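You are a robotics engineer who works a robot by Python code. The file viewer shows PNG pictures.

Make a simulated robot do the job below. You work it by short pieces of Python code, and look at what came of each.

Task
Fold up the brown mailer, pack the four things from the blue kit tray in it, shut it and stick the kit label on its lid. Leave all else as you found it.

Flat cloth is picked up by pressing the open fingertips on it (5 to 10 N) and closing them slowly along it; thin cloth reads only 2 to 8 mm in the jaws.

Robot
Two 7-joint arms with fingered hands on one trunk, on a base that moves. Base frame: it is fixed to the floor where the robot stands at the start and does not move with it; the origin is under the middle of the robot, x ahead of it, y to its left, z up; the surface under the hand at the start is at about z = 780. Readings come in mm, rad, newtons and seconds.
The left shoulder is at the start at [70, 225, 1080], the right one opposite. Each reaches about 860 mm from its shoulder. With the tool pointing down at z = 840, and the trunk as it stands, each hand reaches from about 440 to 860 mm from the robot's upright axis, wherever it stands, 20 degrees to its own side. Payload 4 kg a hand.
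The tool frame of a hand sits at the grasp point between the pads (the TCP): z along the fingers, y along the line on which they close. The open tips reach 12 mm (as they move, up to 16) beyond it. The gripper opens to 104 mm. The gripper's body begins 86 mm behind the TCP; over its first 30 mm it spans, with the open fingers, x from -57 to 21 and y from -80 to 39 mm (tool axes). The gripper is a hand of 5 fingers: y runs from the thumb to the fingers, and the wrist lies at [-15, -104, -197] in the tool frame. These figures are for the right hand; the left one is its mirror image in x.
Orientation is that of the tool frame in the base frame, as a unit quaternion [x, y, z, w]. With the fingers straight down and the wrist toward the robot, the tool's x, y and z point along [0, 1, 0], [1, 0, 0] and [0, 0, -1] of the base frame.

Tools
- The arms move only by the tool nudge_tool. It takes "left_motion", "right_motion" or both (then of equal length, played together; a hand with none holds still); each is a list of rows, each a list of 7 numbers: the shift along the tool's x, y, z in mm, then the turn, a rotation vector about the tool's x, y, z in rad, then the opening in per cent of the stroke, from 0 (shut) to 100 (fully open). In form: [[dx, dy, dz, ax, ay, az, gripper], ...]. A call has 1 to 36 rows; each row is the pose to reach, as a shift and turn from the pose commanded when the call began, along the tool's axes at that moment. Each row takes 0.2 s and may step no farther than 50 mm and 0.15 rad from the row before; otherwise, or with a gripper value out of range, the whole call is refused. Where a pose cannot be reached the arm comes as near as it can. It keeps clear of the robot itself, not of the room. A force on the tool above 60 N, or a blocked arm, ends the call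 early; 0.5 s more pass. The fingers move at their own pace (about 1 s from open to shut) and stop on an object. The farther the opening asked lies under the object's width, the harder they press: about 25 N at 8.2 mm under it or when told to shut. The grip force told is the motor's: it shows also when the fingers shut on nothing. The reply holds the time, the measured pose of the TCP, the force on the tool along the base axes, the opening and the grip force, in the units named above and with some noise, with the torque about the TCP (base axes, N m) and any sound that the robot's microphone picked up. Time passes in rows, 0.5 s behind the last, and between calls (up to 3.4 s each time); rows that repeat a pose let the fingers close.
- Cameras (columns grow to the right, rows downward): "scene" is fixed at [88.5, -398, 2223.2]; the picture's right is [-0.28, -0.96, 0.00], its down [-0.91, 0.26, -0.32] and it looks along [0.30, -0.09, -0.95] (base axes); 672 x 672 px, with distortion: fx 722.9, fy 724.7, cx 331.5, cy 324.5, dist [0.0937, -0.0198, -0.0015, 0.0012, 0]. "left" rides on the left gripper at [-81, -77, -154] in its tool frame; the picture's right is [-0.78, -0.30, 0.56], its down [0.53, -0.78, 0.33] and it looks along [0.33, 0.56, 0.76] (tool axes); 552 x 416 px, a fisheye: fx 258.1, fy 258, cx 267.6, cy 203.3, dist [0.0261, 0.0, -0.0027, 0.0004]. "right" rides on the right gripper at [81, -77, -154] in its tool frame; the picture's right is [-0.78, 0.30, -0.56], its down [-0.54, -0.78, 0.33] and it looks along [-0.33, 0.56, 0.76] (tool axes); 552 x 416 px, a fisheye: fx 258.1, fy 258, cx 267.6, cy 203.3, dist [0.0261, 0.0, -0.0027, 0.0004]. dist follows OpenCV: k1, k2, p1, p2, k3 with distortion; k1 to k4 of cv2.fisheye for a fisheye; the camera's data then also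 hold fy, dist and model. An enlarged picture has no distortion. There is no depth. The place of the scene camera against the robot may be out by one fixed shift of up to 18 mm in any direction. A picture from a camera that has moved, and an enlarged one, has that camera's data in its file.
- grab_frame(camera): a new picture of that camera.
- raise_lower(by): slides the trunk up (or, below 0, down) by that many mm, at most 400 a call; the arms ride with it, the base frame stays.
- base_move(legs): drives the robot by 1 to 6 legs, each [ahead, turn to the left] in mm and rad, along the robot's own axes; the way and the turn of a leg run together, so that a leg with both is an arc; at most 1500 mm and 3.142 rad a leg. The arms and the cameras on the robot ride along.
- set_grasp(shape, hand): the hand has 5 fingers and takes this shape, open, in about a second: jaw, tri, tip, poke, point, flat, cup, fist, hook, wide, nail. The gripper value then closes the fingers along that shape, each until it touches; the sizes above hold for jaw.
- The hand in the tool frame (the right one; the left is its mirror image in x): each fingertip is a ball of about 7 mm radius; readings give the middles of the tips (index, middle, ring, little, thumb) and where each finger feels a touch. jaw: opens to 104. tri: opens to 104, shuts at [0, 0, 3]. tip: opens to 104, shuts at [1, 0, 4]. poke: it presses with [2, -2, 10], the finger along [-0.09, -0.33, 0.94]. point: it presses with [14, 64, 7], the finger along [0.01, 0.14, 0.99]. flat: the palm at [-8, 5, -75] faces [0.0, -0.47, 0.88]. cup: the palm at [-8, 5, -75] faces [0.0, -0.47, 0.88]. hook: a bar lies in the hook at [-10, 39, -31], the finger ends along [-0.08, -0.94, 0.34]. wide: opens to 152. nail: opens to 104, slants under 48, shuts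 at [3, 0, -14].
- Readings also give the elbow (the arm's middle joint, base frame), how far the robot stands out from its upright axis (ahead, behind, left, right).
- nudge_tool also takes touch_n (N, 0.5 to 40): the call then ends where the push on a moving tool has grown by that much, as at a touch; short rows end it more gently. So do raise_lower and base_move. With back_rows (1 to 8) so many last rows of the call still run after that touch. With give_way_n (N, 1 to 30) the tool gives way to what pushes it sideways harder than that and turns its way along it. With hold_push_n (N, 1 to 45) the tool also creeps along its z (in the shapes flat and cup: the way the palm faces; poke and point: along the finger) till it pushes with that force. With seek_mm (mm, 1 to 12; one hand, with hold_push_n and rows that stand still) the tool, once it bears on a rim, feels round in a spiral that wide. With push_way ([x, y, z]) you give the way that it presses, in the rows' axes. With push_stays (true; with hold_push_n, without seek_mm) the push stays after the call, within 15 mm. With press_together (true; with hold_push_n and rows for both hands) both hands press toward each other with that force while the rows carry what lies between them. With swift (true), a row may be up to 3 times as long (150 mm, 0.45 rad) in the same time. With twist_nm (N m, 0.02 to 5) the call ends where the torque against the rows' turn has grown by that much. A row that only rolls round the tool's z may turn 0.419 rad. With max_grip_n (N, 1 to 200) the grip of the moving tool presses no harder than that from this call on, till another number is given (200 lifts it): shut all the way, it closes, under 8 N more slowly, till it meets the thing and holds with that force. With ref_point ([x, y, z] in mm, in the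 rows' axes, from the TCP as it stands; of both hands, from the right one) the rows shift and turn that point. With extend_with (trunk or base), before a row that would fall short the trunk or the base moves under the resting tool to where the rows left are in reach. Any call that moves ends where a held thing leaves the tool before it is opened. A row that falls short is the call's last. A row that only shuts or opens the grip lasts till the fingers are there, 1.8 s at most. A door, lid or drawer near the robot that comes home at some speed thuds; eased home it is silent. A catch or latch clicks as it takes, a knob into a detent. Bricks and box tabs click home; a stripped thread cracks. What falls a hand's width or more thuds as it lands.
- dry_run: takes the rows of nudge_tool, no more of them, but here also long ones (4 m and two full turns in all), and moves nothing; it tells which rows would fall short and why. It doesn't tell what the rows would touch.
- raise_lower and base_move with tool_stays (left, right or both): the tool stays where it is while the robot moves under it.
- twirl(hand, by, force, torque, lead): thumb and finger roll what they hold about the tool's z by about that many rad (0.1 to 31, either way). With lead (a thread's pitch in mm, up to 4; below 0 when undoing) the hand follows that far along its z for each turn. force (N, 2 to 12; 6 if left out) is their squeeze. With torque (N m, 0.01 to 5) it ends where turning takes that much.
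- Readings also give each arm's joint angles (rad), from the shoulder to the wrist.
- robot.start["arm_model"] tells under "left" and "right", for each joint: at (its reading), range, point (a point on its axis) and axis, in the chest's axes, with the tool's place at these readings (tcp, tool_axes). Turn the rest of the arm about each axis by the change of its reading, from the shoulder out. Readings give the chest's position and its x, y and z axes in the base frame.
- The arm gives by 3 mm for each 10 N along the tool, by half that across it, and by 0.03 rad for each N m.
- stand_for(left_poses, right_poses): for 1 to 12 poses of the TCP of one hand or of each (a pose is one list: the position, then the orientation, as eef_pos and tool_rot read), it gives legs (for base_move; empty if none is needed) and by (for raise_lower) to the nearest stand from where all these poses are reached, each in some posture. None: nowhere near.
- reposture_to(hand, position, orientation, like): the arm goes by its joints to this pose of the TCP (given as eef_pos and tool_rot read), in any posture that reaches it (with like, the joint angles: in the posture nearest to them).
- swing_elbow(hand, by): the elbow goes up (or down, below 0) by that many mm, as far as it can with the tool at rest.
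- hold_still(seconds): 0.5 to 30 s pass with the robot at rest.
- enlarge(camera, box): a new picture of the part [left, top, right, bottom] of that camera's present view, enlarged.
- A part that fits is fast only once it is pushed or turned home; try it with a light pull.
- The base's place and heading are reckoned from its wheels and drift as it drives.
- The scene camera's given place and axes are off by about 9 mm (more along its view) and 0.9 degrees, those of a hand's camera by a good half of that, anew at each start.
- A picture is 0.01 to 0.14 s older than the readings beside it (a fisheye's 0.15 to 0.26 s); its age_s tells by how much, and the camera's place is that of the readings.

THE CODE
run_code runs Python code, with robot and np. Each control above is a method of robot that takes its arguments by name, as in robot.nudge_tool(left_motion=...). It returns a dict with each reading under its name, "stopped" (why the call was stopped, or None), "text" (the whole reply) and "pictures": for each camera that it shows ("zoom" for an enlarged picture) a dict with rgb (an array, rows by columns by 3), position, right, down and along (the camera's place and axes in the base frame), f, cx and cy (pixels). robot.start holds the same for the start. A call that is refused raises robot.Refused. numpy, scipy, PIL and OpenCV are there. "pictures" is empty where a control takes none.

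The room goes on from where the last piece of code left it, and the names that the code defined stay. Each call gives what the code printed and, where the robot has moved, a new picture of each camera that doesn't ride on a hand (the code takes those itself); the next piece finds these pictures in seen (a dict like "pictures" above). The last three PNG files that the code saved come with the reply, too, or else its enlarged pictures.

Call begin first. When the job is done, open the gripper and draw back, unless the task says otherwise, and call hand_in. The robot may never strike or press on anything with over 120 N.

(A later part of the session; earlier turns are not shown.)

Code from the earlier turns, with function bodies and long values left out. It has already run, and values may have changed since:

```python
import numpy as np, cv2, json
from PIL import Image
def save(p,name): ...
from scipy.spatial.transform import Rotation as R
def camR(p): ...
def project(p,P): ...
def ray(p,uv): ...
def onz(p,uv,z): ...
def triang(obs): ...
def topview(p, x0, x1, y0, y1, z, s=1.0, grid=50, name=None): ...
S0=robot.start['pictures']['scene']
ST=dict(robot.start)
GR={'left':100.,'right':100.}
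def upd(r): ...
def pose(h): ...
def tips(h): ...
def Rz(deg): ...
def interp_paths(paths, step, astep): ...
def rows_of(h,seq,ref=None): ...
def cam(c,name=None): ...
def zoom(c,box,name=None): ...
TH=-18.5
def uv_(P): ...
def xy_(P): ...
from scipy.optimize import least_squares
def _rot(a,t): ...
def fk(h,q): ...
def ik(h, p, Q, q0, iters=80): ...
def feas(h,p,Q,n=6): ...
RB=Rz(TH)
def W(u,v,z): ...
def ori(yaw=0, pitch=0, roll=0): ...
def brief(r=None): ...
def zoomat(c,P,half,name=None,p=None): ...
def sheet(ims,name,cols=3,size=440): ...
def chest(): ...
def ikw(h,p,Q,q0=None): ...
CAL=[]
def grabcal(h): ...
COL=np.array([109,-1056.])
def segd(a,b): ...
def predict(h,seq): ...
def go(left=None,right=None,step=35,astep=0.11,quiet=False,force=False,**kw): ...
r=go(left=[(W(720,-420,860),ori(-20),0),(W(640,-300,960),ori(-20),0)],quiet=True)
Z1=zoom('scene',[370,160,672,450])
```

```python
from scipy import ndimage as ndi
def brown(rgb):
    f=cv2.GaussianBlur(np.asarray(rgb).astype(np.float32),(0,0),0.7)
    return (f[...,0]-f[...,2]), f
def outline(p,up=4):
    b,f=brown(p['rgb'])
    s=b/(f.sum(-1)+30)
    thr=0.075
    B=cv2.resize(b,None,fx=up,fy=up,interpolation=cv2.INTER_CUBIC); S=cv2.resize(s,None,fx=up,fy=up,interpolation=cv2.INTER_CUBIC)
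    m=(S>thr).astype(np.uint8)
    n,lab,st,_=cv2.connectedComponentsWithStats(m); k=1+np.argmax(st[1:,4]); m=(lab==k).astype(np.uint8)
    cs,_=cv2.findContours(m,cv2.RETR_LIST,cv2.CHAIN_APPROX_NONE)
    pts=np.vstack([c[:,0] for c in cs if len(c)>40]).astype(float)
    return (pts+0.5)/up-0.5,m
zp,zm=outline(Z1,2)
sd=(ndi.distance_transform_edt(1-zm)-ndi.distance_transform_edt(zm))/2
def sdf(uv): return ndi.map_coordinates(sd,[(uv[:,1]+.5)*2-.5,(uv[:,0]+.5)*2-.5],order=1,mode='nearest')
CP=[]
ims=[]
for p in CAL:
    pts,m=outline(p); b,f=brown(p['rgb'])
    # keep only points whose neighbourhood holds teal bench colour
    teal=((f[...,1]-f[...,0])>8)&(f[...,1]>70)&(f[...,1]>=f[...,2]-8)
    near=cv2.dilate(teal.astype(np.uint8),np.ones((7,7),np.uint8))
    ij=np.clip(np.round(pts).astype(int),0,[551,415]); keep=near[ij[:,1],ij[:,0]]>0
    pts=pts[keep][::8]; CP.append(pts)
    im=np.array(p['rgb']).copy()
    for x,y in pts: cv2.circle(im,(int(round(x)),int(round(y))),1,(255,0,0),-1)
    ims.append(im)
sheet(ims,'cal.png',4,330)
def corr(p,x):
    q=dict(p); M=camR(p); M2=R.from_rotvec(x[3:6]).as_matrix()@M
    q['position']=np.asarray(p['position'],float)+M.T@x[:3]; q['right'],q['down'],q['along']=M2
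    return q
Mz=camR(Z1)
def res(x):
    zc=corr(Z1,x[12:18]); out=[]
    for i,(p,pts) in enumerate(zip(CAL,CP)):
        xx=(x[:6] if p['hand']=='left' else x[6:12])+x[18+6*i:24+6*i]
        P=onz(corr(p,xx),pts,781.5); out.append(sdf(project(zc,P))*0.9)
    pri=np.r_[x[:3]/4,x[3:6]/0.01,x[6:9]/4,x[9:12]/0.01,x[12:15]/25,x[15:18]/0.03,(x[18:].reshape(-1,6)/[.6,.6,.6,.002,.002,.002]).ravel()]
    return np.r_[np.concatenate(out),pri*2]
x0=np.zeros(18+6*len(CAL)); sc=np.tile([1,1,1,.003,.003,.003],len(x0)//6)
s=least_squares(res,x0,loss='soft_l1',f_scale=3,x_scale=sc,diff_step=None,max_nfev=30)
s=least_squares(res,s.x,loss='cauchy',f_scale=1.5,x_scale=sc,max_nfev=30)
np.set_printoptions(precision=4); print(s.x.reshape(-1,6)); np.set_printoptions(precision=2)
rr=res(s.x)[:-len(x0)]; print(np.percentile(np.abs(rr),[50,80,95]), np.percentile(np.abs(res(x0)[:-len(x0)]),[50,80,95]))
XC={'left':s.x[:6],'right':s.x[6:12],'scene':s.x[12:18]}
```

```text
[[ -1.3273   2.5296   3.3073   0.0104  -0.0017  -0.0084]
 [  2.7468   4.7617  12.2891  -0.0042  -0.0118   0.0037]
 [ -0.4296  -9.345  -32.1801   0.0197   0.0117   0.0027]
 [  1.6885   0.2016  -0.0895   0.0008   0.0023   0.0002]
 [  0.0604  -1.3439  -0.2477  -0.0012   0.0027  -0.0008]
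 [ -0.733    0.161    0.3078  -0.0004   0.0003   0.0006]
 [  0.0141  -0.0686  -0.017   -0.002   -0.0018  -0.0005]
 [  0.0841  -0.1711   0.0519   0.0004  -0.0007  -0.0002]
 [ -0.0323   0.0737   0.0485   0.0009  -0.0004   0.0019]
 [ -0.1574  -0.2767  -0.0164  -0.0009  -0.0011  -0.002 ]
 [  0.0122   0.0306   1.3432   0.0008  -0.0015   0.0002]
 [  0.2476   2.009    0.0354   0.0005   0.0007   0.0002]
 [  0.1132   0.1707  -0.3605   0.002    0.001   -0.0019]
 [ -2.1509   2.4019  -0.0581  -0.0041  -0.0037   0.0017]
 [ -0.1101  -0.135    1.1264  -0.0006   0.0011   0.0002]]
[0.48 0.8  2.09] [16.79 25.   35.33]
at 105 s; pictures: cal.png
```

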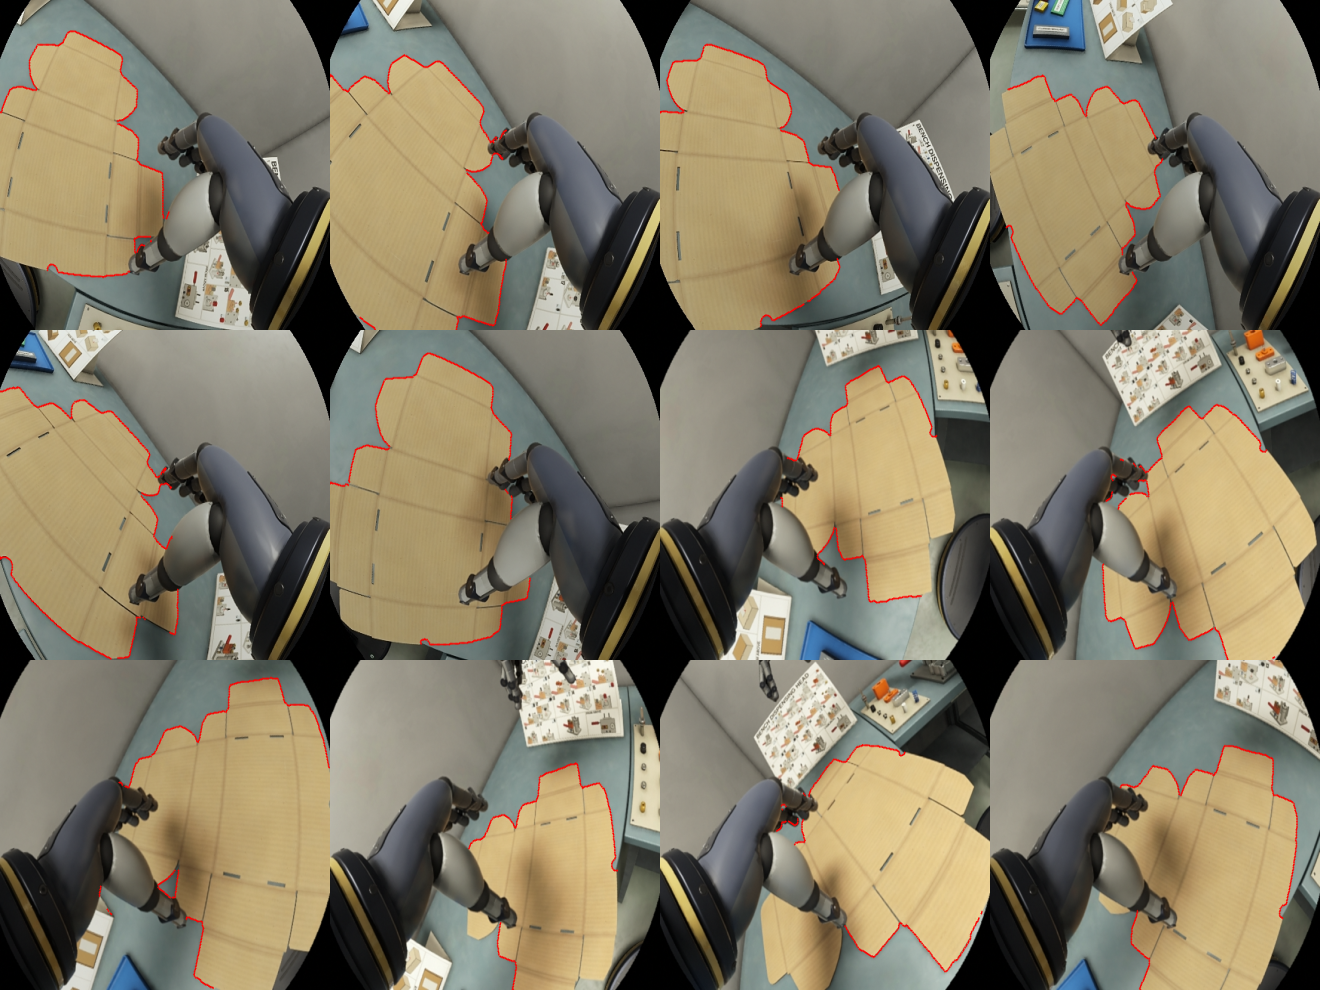

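```python
def fix(p,c,full=None):
    M=camR(full if full is not None else p); x=XC[c]
    M2=R.from_rotvec(x[3:6]).as_matrix()@M; Rw=M2.T@M
    q=dict(p); q['position']=np.asarray(p['position'],float)+M.T@x[:3]
    for k in('right','down','along'): q[k]=Rw@np.asarray(p[k],float)
    return q
def cam(c,name=None):
    p=fix(robot.grab_frame(camera=c)['pictures'][c],c)
    if name: save(p,name)
    return p
def zoom(c,box,name=None):
    full=robot.grab_frame(camera=c)['pictures'][c]
    p=fix(robot.enlarge(camera=c,box=[int(b) for b in box])['pictures']['zoom'],c,full)
    if name: save(p,name)
    return p
def mark(p,P,col=(255,0,0),rad=None,im=None):
    if im is None: im=np.array(p['rgb']).copy()
    P=np.atleast_2d(P)
    for X,u in zip(P,project(p,P)):
        rr=3 if rad is None else int(rad*p['f']/np.linalg.norm(X-p['position']))
        if np.all(np.abs(u)<5000): cv2.circle(im,(int(round(u[0])),int(round(u[1]))),rr,col,1,cv2.LINE_AA)
    return im
def bview(p,u0,u1,v0,v1,z,s=1.0,grid=50,name=None):
    q=dict(p)
    for k in('position','right','down','along'): q[k]=uv_(p[k])
    return topview(q,u0,u1,v0,v1,z,s,grid,name)
upd(robot.set_grasp(shape='jaw',hand='left')); GR['left']=100
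r=go(left=[(W(760,-450,830),ori(-60,35),100)],right=[(W(700,-800,840),ori(50,35),100)])
ims=[]
for h in('left','right'):
    p=zoomat(h,pose(h)[0],110); ims.append(mark(p,tips(h),rad=7))
for h in('left','right'):
    p=zoomat('scene',pose(h)[0],56); ims.append(mark(p,tips(h),rad=7))
sheet(ims,'chk.png',2,600)
Z1c=fix(Z1,'scene')
topview(Z1c,230,820,-1200,-580,781.5,1.7,50,'top.png')
```

```text
PLAN WARN right ik err 0.001 col dist 140 [ 0.63  0.82 -0.74  1.28  2.25 -0.75 -1.42]
Traceback (most recent call last):
  File "code19", line 29, in <module>
    r=go(left=[(W(760,-450,830),ori(-60,35),100)],right=[(W(700,-800,840),ori(50,35),100)])
  File "code16", line 20, in go
    if not force: raise RuntimeError('plan')
                  ^^^^^^^^^^^^^^^^^^^^^^^^^^
RuntimeError: plan
at 108 s; pictures: scene
```

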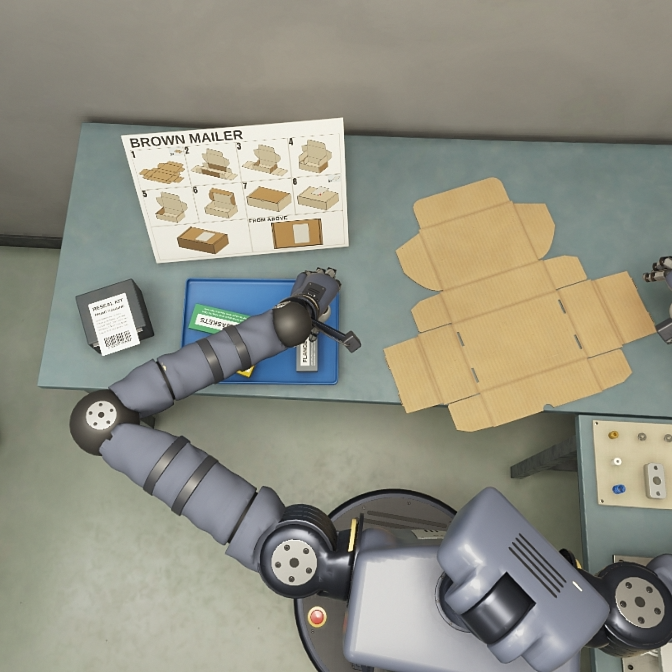

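```python
r=go(left=[(W(760,-450,830),ori(-60,25),100)],right=[(W(720,-740,840),ori(30,20),100)])
ims=[]
for h in('left','right'):
    p=zoomat(h,pose(h)[0],110); ims.append(mark(p,tips(h),rad=7))
for h in('left','right'):
    p=zoomat('scene',pose(h)[0],56); ims.append(mark(p,tips(h),rad=7))
sheet(ims,'chk.png',2,600)
Z1c=fix(Z1,'scene')
topview(Z1c,230,820,-1200,-580,781.5,1.7,50,'top.png')
```

```text
L [ 759.3 -448.3  830.7] F [-0.3 -0.4 -0.8] op 97.8 gf 0.1 elb [ 502. -135. 1165.] q [ 1.58  0.65 -2.31  1.37  0.91  0.32  0.68]
R [ 721.3 -741.4  841.7] F [-0.6 -0.4  0.4] op 97.8 gf 0.0 elb [ 318. -985. 1039.] q [ 0.91  0.83 -1.19  1.58  1.03 -0.45  0.13]
at 113 s; pictures: scene, chk.png, top.png
```

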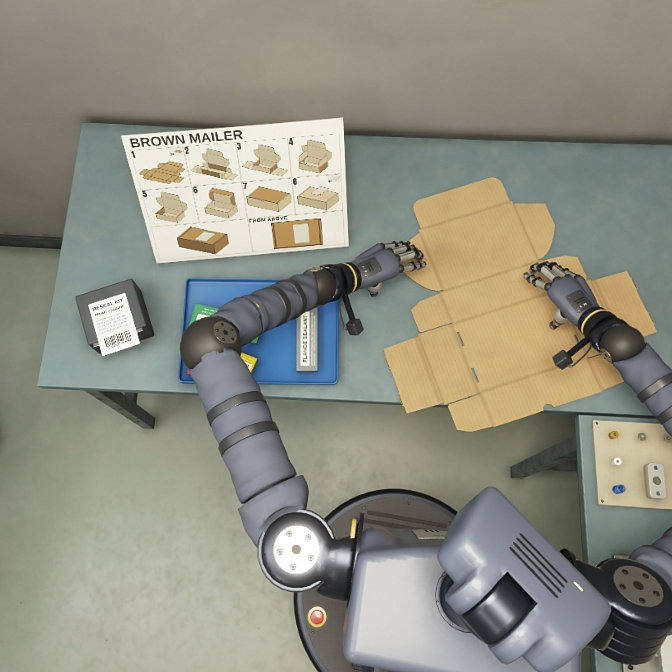

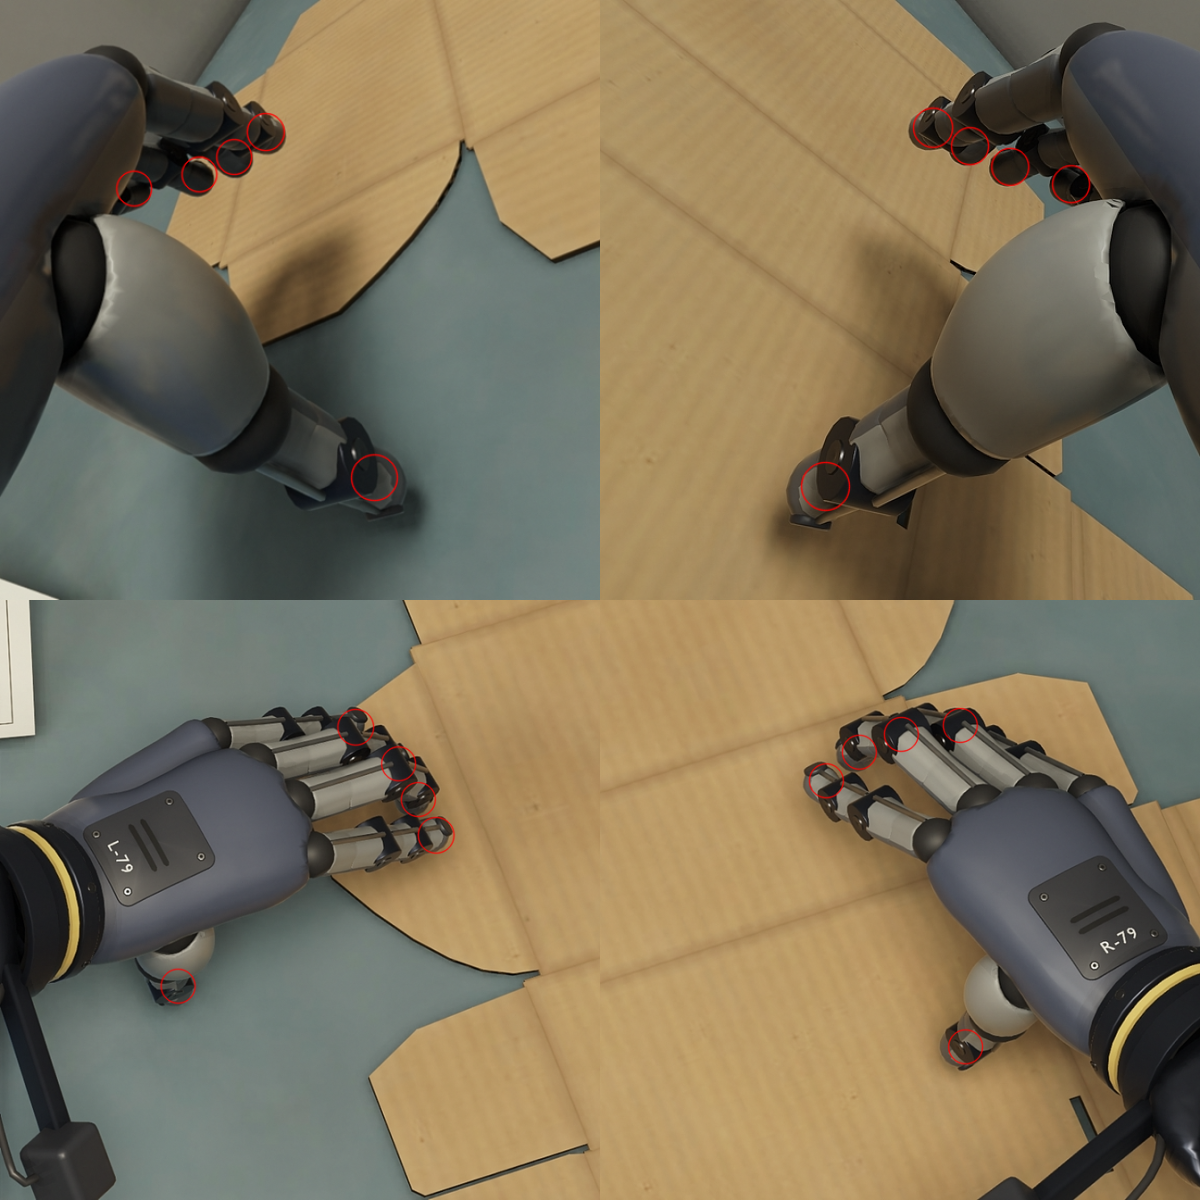

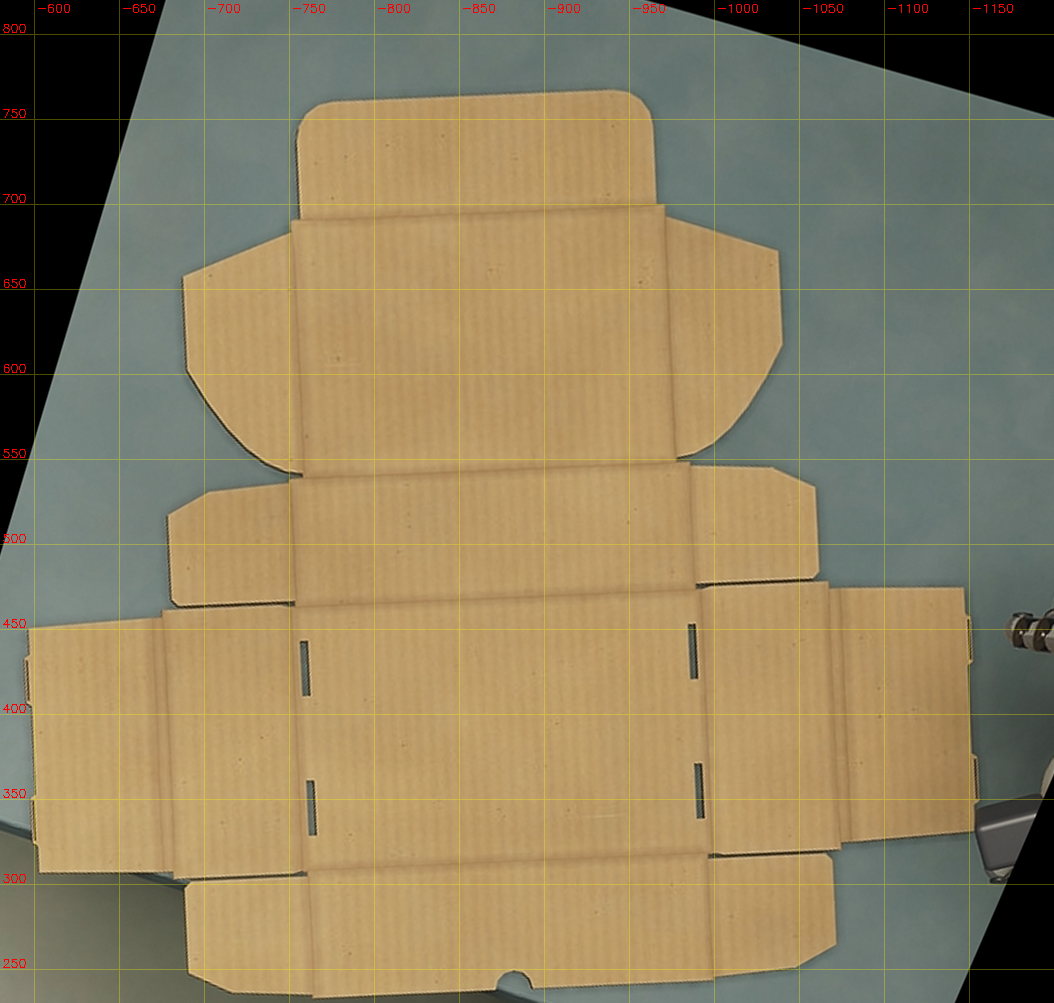

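```python
MB=dict(c=uv_([390.4,-874.9,0])[:2],yaw=2.55-TH)
print(MB)
def M(a,b,z): return RB.apply(np.r_[MB['c'],0]+Rz(MB['yaw']).apply([a,b,0])+[0,0,z+780.3])
def toM(P):
    X=uv_(P)-np.r_[MB['c'],780.3]; return Rz(-MB['yaw']).apply(X)
def mview(p,a0,a1,b0,b1,z,s=1.0,grid=50,name=None):
    q=dict(p); q['position']=toM(p['position'])
    for k in('right','down','along'): q[k]=Rz(-MB['yaw']).apply(uv_(p[k]))
    return topview(q,a0,a1,b0,b1,z,s,grid,name)
mview(Z1c,-170,130,-300,300,1.5,2.4,20,'a.png');
mview(Z1c,60,400,-220,220,1.5,2.4,20,'b.png');
S0c=fix(S0,'scene')
for a in[(38,385),(180,389),(380,398),(560,410),(670,417),(82,122),(400,134),(670,146),(340,282),(338,383),(349,247),(579,416),(590,660)]:
    print(a,uv_(onz(S0c,a,780)))
bview(Z1c,440,700,-1000,-400,780.3,2,20,'c.png');
```

```text
{'c': array([ 647.84, -705.81]), 'yaw': 21.05}
(38, 385) [507.46 288.12 780.  ]
(180, 389) [511.55  -3.69 780.  ]
(380, 398) [ 511.64 -419.44  780.  ]
(560, 410) [ 505.13 -784.83  780.  ]
(670, 417) [ 502.5  -999.28  780.  ]
(82, 122) [1126.61  287.9   780.  ]
(400, 134) [1131.02 -446.77  780.  ]
(670, 146) [ 1117.07 -1048.74   780.  ]
(340, 282) [ 763.16 -325.23  780.  ]
(338, 383) [ 539.13 -331.19  780.  ]
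(349, 247) [ 846.06 -341.33  780.  ]
(579, 416) [ 494.84 -821.86  780.  ]
(590, 660) [  49.64 -811.94  780.  ]
at 113 s; pictures: a.png, b.png, c.png
```

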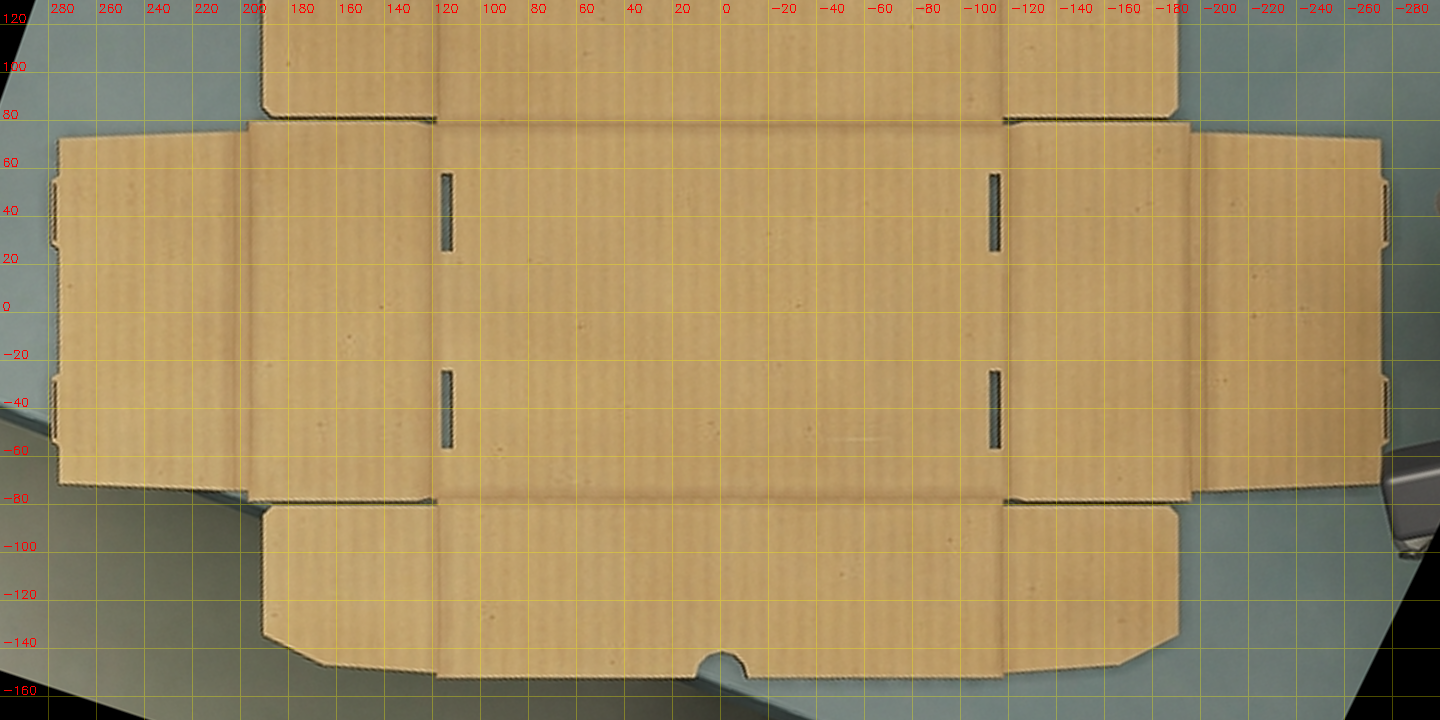

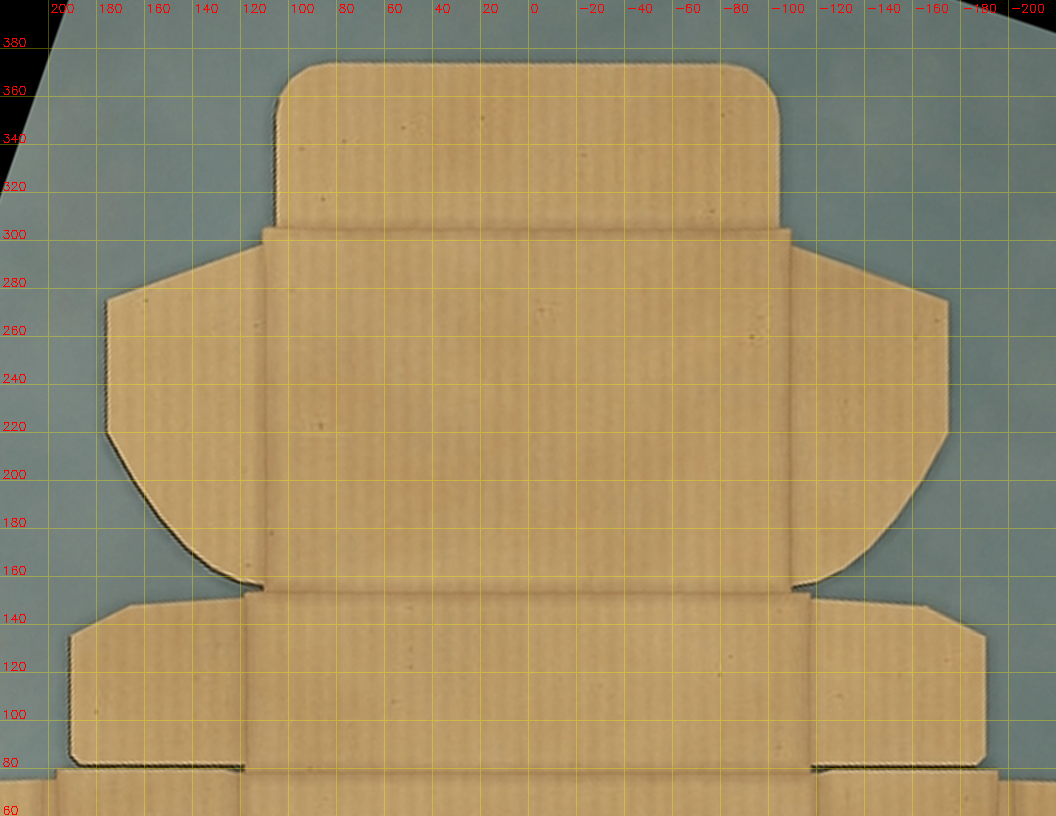

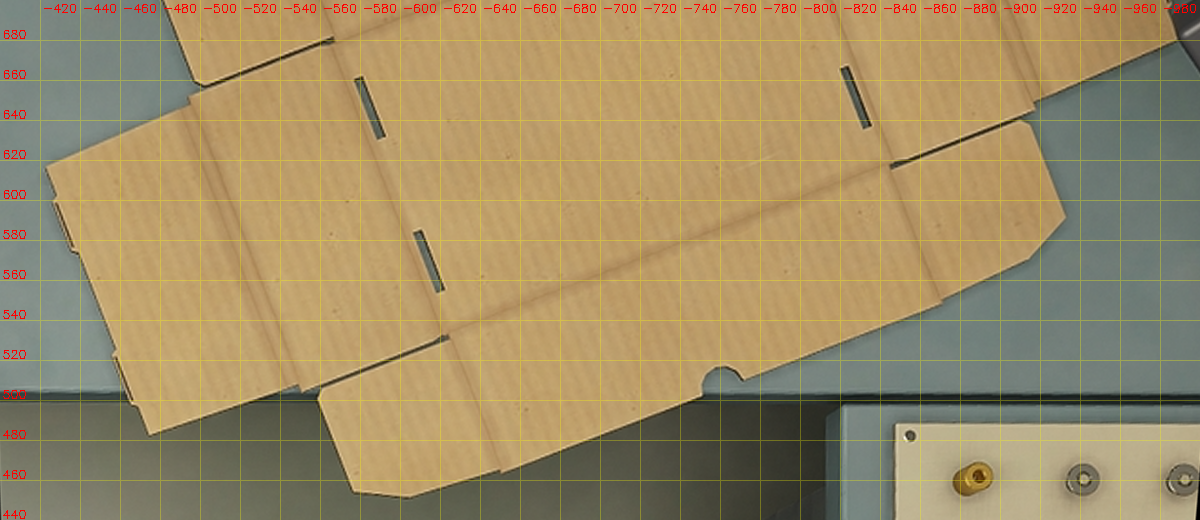

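```python
def oriM(yaw=0,pitch=0,roll=0): return ori(yaw+MB['yaw'],pitch,roll)
def touchinfo():
    for h in('left','right'):
        t=[l for l in ST['text'].split('\n') if l.startswith(h+'_touch')]
        if t: print(t[0])
r=go(left=[(W(700,-400,900),ori(-30,10),100),(W(620,-300,960),ori(-20,0),100)],right=[(M(0,0,50),oriM(10,-2,0),100)]*2,quiet=True)
print(toM(tips('right')))
r=go(right=[(M(0,0,20),oriM(10,-2,0),100)],quiet=True)
r=go(right=[(M(0,0,5),oriM(10,-2,0),100)],step=2,touch_n=3); print(toM(tips('right')))
```

```text
[[ 52.11  17.26  43.37]
 [ 58.94   1.3   42.34]
 [ 61.54 -15.    46.84]
 [ 60.06 -30.6   64.27]
 [-61.02  -8.48  48.99]]
STOPPED: stopped in row 6 (right hand): the force on the tool changed by as much as was asked; the commanded pose now lies on the row's line, as far along as the tool got
  | right_touch: [-, [-9.6, 62.6, 12.2], -, -, -]
  | stopped in row 6 (right hand): the force on the tool changed by as much as was asked; the commanded pose now lies on the row's line, as far along as the tool got
L [ 618.9 -300.5  959.5] F [-0.3  0.2 -0.9] op 97.8 gf 0.0 elb [ 352.    7. 1173.] q [ 1.59  1.29 -1.66  2.23  1.06 -1.03  0.84]
R [ 649.  -706.8  795.5] F [1.1 0.3 1.2] op 97.7 gf 0.1 elb [ 337. -976. 1030.] q [ 0.94  0.76 -1.26  1.69  0.95 -0.89  0.29]
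[[ 54.26  14.45   9.6 ]
 [ 61.12  -1.49   8.52]
 [ 63.74 -17.8   12.98]
 [ 62.28 -33.45  30.36]
 [-58.74 -12.06  14.67]]
at 120 s; pictures: scene
```

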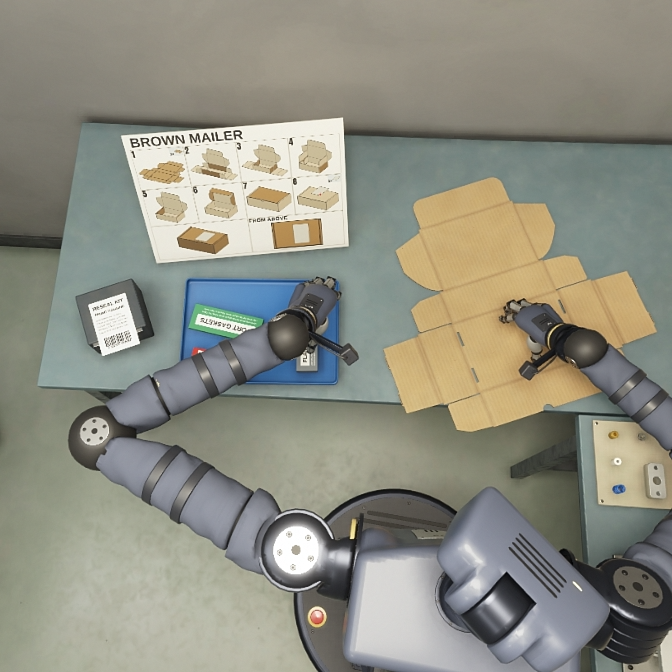

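```python
r=go(right=[(M(0,0,13),oriM(10,1,0),100)],step=2,quiet=True)
p0,q0=pose('right')
r=go(right=[(p0,q0,100)]*6,hold_push_n=5); print(toM(tips('right')))
p0,q0=pose('right'); z=p0[2]
c0=MB['c'].copy(); 
r=go(right=[(W(636,-665,z),Rz(-9)*q0,100),(W(622,-628,z),Rz(-18)*q0,100)],step=5,hold_push_n=5); print(uv_(tips('right')))
Z=zoom('scene',[330,160,672,460]); bview(Z,420,1050,-1000,-280,781.5,1.5,50,'top.png');
```

```text
| left_mean force: [-0.05, -0.08, 0.0]
  | right_mean force: [-1.08, -0.44, 3.44]
  | right_touch: [-, [-7.5, 61.5, 11.8], -, -, [0.1, -59.8, 9.3]]
L [ 617.  -299.5  960. ] F [ 0.1 -0.7  0.2] op 97.8 gf 0.2 elb [ 352.    7. 1173.] q [ 1.59  1.29 -1.66  2.23  1.06 -1.03  0.84]
R [ 645.8 -705.4  793.2] F [-1.5 -1.   5.1] op 97.3 gf 0.0 elb [ 327. -973. 1027.] q [ 0.9   0.78 -1.25  1.72  0.89 -0.83  0.32]
[[ 51.99  16.87  10.2 ]
 [ 57.25   0.34  10.54]
 [ 61.27 -15.38  14.06]
 [ 58.55 -30.39  31.82]
 [-60.51  -9.33  10.78]]
  | right_touch: [-, [-7.4, 60.9, 11.0], -, -, [-1.4, -61.4, 7.4]]
L [ 617.5 -299.6  959.8] F [0.2 0.2 0.5] op 97.8 gf 0.2 elb [ 352.    7. 1173.] q [ 1.59  1.29 -1.66  2.23  1.06 -1.03  0.84]
R [ 623.8 -629.7  792.7] F [ 0.5 -1.3  5.2] op 102.2 gf 0.2 elb [ 343. -923.  981.] q [ 0.8   0.57 -1.21  1.85  0.42 -1.18  0.88]
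[[ 677.44 -610.84  790.03]
 [ 683.47 -625.75  791.03]
 [ 687.66 -642.71  794.09]
 [ 688.09 -657.95  812.65]
 [ 564.75 -644.23  789.82]]
at 128 s; pictures: scene, top.png
```

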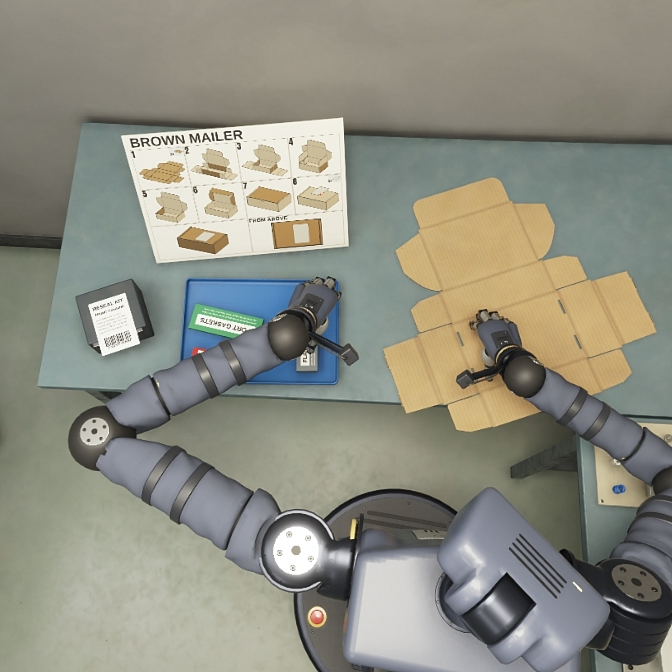

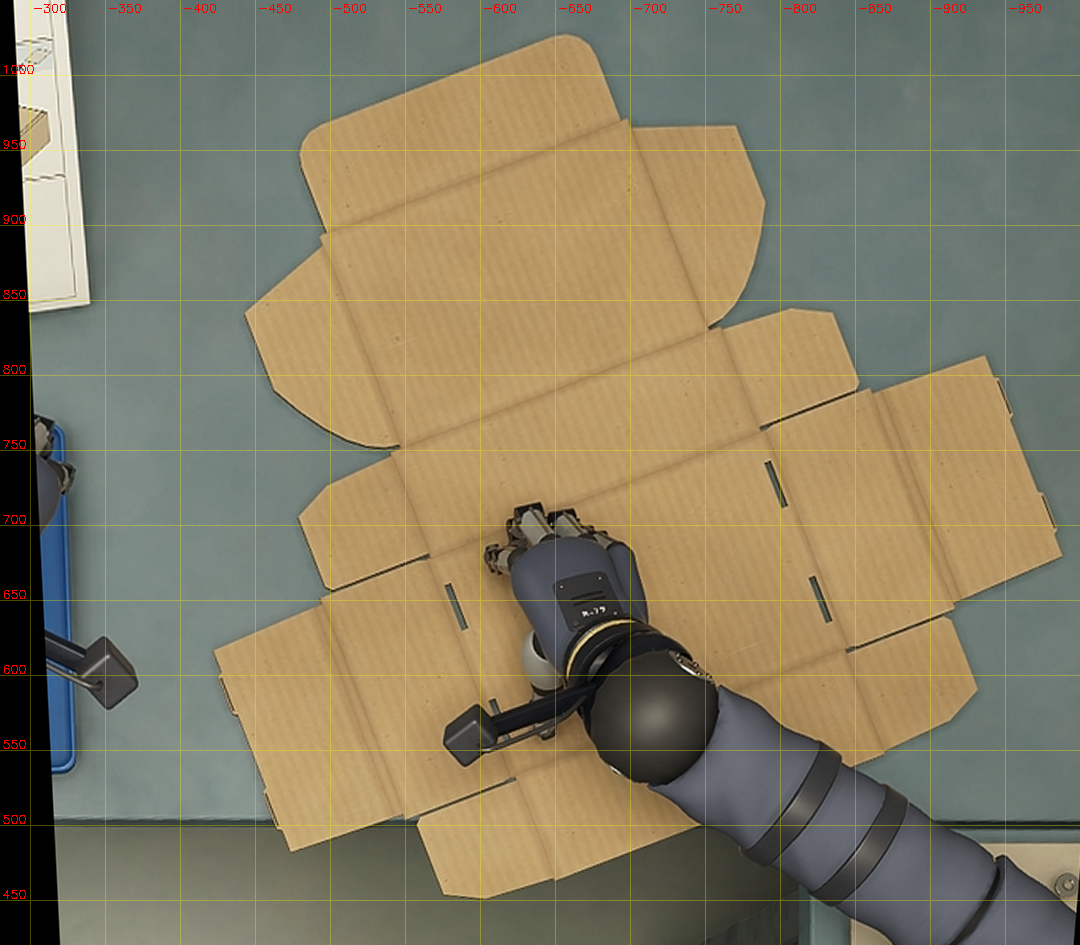

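```python
p0,q0=pose('right')
r=go(right=[(p0+[0,0,40],q0,100),(M(10,0,60),oriM(10,0,0),100)],quiet=True)
r=upd(robot.swing_elbow(hand='right',by=130)); brief(r)
upd(robot.set_grasp(shape='wide',hand='right')); upd(robot.hold_still(seconds=0.7)); print(ST['right_fingertips'],ST['right_opening'])
zoomat('right',pose('right')[0],140,'r.png');
```

```text
L [ 618.6 -301.   960.9] F [-1.1  1.   0.3] op 97.8 gf 0.1 elb [ 351.    7. 1178.] q [ 1.57  1.29 -1.65  2.23  1.05 -1.03  0.84]
R [ 657.3 -700.6  836.9] F [ 0.5 -0.2  0.5] op 102.9 gf 0.0 elb [ 387. -973. 1161.] q [ 1.53  0.74 -1.98  1.73  1.1  -0.58  0.61]
[[6.1, 82.4, -13.8], [-11.4, 83.2, -12.3], [-27.6, 82.7, -17.0], [-44.5, 77.3, -36.8], [1.0, -84.2, -14.9]] 151.8
at 135 s; pictures: scene, r.png
```

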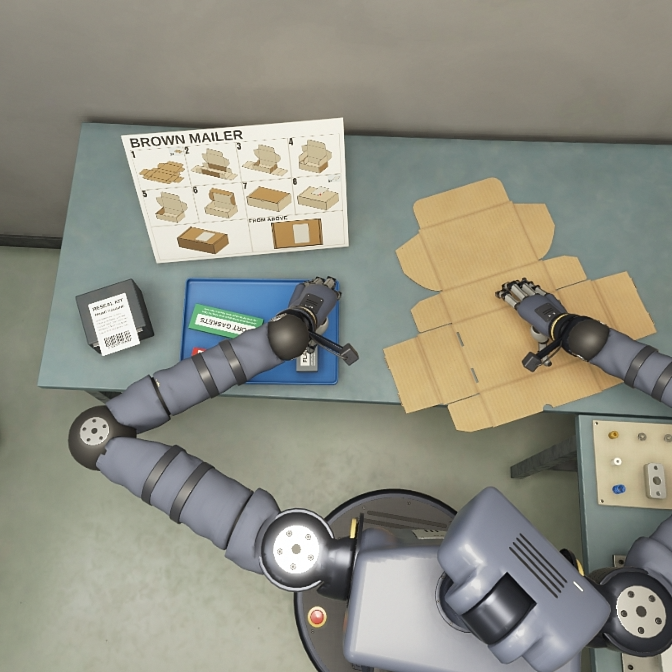

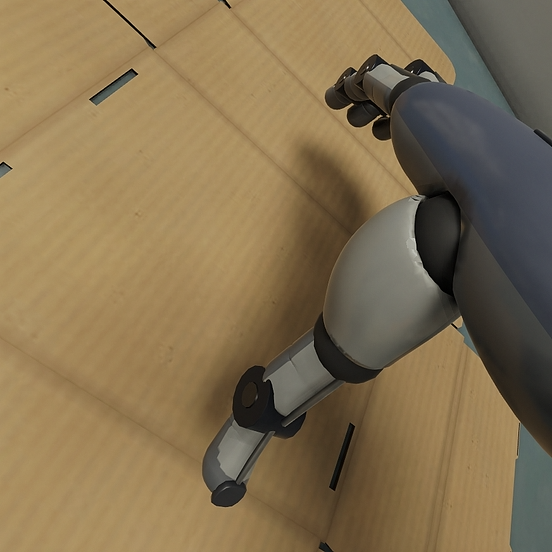

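```python
o=oriM(10,0.7,0)
r=go(right=[(M(20,0,10),o,100)],quiet=True)
r=go(right=[(M(20,0,-10),o,100)],step=2,touch_n=3); print(toM(tips('right')))
p0,q0=pose('right')
r=go(right=[(p0,q0,100)]*5,hold_push_n=5,quiet=True)
p0,q0=pose('right'); z=p0[2]
r=go(right=[(p0+W(-8,25,0),Rz(-6)*q0,100)],step=4,hold_push_n=5); print(uv_(tips('right')))
Z=zoom('scene',[330,160,672,460]); bview(Z,420,1050,-1000,-280,781.5,1.2,50,'top.png');
```

```text
STOPPED: stopped in row 11 (right hand): the force on the tool changed by as much as was asked; the commanded pose now lies on the row's line, as far along as the tool got
  | right_touch: [-, [-8.5, 86.7, -5.9], -, -, [-0.1, -83.2, -8.4]]
  | stopped in row 11 (right hand): the force on the tool changed by as much as was asked; the commanded pose now lies on the row's line, as far along as the tool got
L [ 618.2 -300.6  960.7] F [0.6 0.4 0.7] op 97.8 gf 0.0 elb [ 351.   11. 1178.] q [ 1.57  1.29 -1.65  2.23  1.05 -1.03  0.84]
R [ 666.5 -697.3  775.8] F [ 0.1 -0.1  1.8] op 151.9 gf 0.1 elb [ 395. -961. 1123.] q [ 1.39  0.69 -1.97  1.6   0.96 -0.48  0.66]
[[100.44  21.41  10.12]
 [104.27   4.31   8.63]
 [106.53 -11.74  13.32]
 [103.94 -29.36  33.06]
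 [-63.16 -13.08   8.95]]
  | right_touch: [-, [-7.0, 87.1, -7.1], -, -, [0.8, -83.9, -9.1]]
L [ 617.6 -300.4  958.8] F [ 0.3 -0.4  0.2] op 97.8 gf 0.1 elb [ 351.   11. 1178.] q [ 1.57  1.29 -1.65  2.23  1.05 -1.03  0.84]
R [ 658.8 -674.9  776.3] F [ 0.5 -2.1  3.9] op 152.0 gf 0.1 elb [ 395. -954. 1103.] q [ 1.31  0.67 -1.86  1.66  0.75 -0.63  0.89]
[[ 730.41 -634.15  791.36]
 [ 738.09 -649.43  792.3 ]
 [ 745.09 -664.48  794.64]
 [ 747.45 -683.46  814.19]
 [ 581.78 -710.03  790.79]]
at 144 s; pictures: scene, top.png
```

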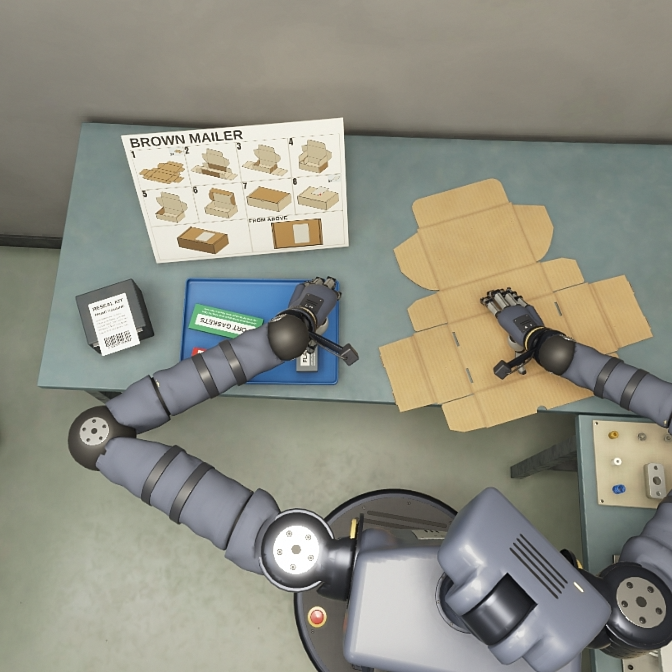

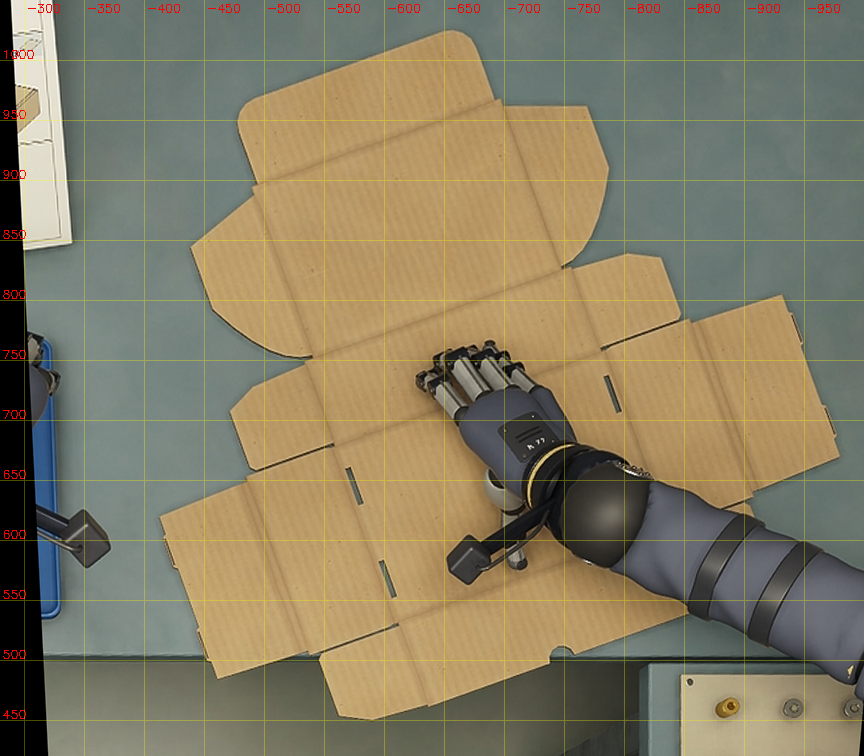

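```python
# ---------- mailer model ----------
def _ear(sg,fr):
    P=[(3,0),(3,69),(6,72.5),(56.5,72.5),(69,48),(73,0)]
    return P
PANELS={} # name:(parent,hinge point,hinge axis,polygon in flat coords)
def addp(n,par,hp,ax,poly): PANELS[n]=(par,np.array(list(hp)+[1.0]),np.array(ax,float),np.array([list(p)+[1.0] for p in poly],float))
addp('base',None,(0,0),(0,0,1),[(-78,-120.5),(-78,120.5),(78,120.5),(78,-120.5)])
addp('F','base',(-78,0),(0,1,0),[(-78,-117.5),(-78,117.5),(-152,117.5),(-152,10),(-142,0),(-152,-10),(-152,-117.5)])
addp('B','base',(78,0),(0,-1,0),[(78,-117.5),(78,117.5),(153,117.5),(153,-117.5)])
addp('lid','B',(153,0),(0,-1,0),[(153,-109.5),(153,109.5),(304.5,109.5),(304.5,-109.5)])
addp('T','lid',(304.5,0),(0,-1,0),[(304.5,-104.5),(304.5,104.5),(352,104.5),(366,98),(373,83),(373,-83),(366,-98),(352,-104.5)])
for s,n in((1,'L'),(-1,'R')):
    addp('eF'+n,'F',(0,s*117.5),(s,0,0),[(-78-x,s*(117.5+y)) for x,y in _ear(s,1)])
    addp('eB'+n,'B',(0,s*117.5),(s,0,0),[(78+x,s*(117.5+y)) for x,y in _ear(s,1)])
    addp('S'+n,'base',(0,s*120.5),(s,0,0),[(-79,s*120.5),(79,s*120.5),(79,s*196),(-79,s*196)])
    addp('s'+n,'S'+n,(0,s*196),(s,0,0),[(-75,s*196),(75,s*196),(75,s*202),(-75,s*202)])
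    addp('I'+n,'s'+n,(0,s*202),(s,0,0),[(-75,s*202),(75,s*202),(72,s*275.5),(-72,s*275.5)])
    addp('w'+n,'lid',(0,s*109.5),(s,0,0),[(156,s*109.5),(160,s*126),(172,s*143),(194,s*160),(220,s*175),(275,s*175),(298,s*109.5)])
ANG={n:0. for n in PANELS}
def ptf(n,ang=None):
    ang=ANG if ang is None else ang
    par,hp,ax,poly=PANELS[n]
    if par is None: return np.eye(3),np.zeros(3)
    Rp,tp=ptf(par,ang); Ri=_rot(ax,np.radians(ang[n]))
    return Rp@Ri, Rp@(hp-Ri@hp)+tp
def ppt(n,a,b,off=0,ang=None):
    Rm,t=ptf(n,ang); return Rm@np.array([a,b,1.0+off])+t
def ppoly(n,ang=None):
    Rm,t=ptf(n,ang); return PANELS[n][3]@Rm.T+t
def MW(X):
    X=np.asarray(X,float); return RB.apply(Rz(MB['yaw']).apply(X)+np.r_[MB['c'],780.3])
def overlay(p,ang=None,names=None,im=None):
    if im is None: im=np.array(p['rgb']).copy()
    for n in (names or PANELS):
        P=ppoly(n,ang); P=np.vstack([np.linspace(P[i],P[(i+1)%len(P)],6) for i in range(len(P))])
        u=project(p,MW(P))
        if np.abs(u).max()<8000: cv2.polylines(im,[np.round(u*8).astype(np.int32)],True,(255,0,255) if n!='base' else (0,255,0),1,cv2.LINE_AA,3)
    return im
def fitpose(p,names,ang=None):
    pts,m=outline(p,2); sdm=(ndi.distance_transform_edt(1-m)-ndi.distance_transform_edt(m))/2
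    P=[]
    for n in names:
        Q=ppoly(n,ang); P+= [np.linspace(Q[i],Q[(i+1)%len(Q)],max(2,int(np.linalg.norm(Q[i]-Q[(i+1)%len(Q)])/5))) for i in range(len(Q))]
    P=np.vstack(P)
    def rs(x):
        u=project(p,RB.apply(Rz(x[2]).apply(P)+[x[0],x[1],780.3]))
        return ndi.map_coordinates(sdm,[(u[:,1]+.5)*2-.5,(u[:,0]+.5)*2-.5],order=1,mode='nearest')
    x=np.r_[MB['c'],MB['yaw']]
    for fs in(6,3,1): x=least_squares(rs,x,loss='cauchy',f_scale=fs,x_scale=[1,1,.3],diff_step=1e-4).x
    MB['c']=x[:2]; MB['yaw']=x[2]; print('pose',x,'inliers',np.mean(np.abs(rs(x))<1.5))
p0,q0=pose('right')
r=go(right=[(p0+[0,0,25],q0,100)],quiet=True)
Z=zoom('scene',[330,160,672,460]); fitpose(Z,list(PANELS)); Image.fromarray(overlay(Z)).save('ov.png')
o=oriM(10,0.7,0)
r=go(right=[(M(55,10,15),o,100)],quiet=True)
r=go(right=[(M(55,10,-10),o,100)],step=2,touch_n=3,quiet=True)
p0,q0=pose('right')
r=go(right=[(p0,q0,100)]*6,hold_push_n=12,push_stays=True); print(toM(tips('right')))
upd(robot.set_grasp(shape='poke',hand='left')); GR['left']=0; upd(robot.hold_still(seconds=0.5)); print(ST['left_fingertips'])
for yaw,pitch,roll in[(-80,15,35),(-70,20,35),(-60,30,30),(-45,40,20)]:
    o=oriM(yaw,pitch,roll); fd=o.apply([0.09,-0.33,0.94]); P=M(-135,85,-20)-o.apply([-2.5,1.6,3.5])
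    q,e,pts=ikw('left',P,o); print(yaw,pitch,roll,'finger',Rz(-MB['yaw']).apply(uv_(fd)),q,round(e,3),pts[3].round(),pts[5].round())
```

```text
pose [ 644.55 -695.46   19.66] inliers 0.2182672934855608
STOPPED: stopped in row 13 (right hand): the force on the tool changed by as much as was asked; the commanded pose now lies on the row's line, as far along as the tool got
  | left_mean force: [0.08, 0.08, 0.03]
  | right_mean force: [-1.17, -0.22, 9.12]
  | right_still pressing with: 12
  | right_touch: [-, [-9.2, 87.9, -6.3], -, -, [0.0, -84.5, -11.0]]
L [ 615.7 -300.2  960.8] F [ 0.2 -0.   0.1] op 97.8 gf 0.0 elb [ 353.   10. 1179.] q [ 1.56  1.29 -1.65  2.23  1.04 -1.03  0.85]
R [ 696.6 -667.3  773.3] F [-2.5 -1.5 13.4] op 152.0 gf 0.0 elb [ 416. -931. 1111.] q [ 1.34  0.57 -1.9   1.47  0.96 -0.51  0.66]
[[138.38  28.84   8.64]
 [143.04  12.29   8.82]
 [144.29  -4.33  11.92]
 [141.3  -23.26  31.42]
 [-24.22  -5.17   7.21]]
[[-2.3, 2.5, 3.6], [8.4, -3.0, -47.1], [25.4, -6.7, -54.9], [36.7, -8.0, -61.6], [-5.9, -2.3, -41.9]]
-80 15 35 finger [ 0.58  0.24 -0.78] [ 1.01  0.03 -2.07  1.82 -0.2  -1.51  1.17] 0.0 [ 479. -329.  998.] [ 328. -583.  901.]
-70 20 35 finger [ 0.55  0.27 -0.79] [ 0.96 -0.05 -2.08  1.75 -0.24 -1.68  1.3 ] 0.0 [ 465. -352.  985.] [ 309. -603.  888.]
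-60 30 30 finger [ 0.52  0.19 -0.83] [ 0.86 -0.06 -2.08  1.68 -0.4  -1.78  1.46] 0.0 [ 445. -353.  962.] [ 294. -607.  866.]
-45 40 20 finger [ 0.5   0.08 -0.87] [ 0.76 -0.09 -2.06  1.57 -0.55 -1.87  1.65] 0.0 [ 420. -360.  939.] [ 280. -620.  841.]
at 155 s; pictures: scene, ov.png
```

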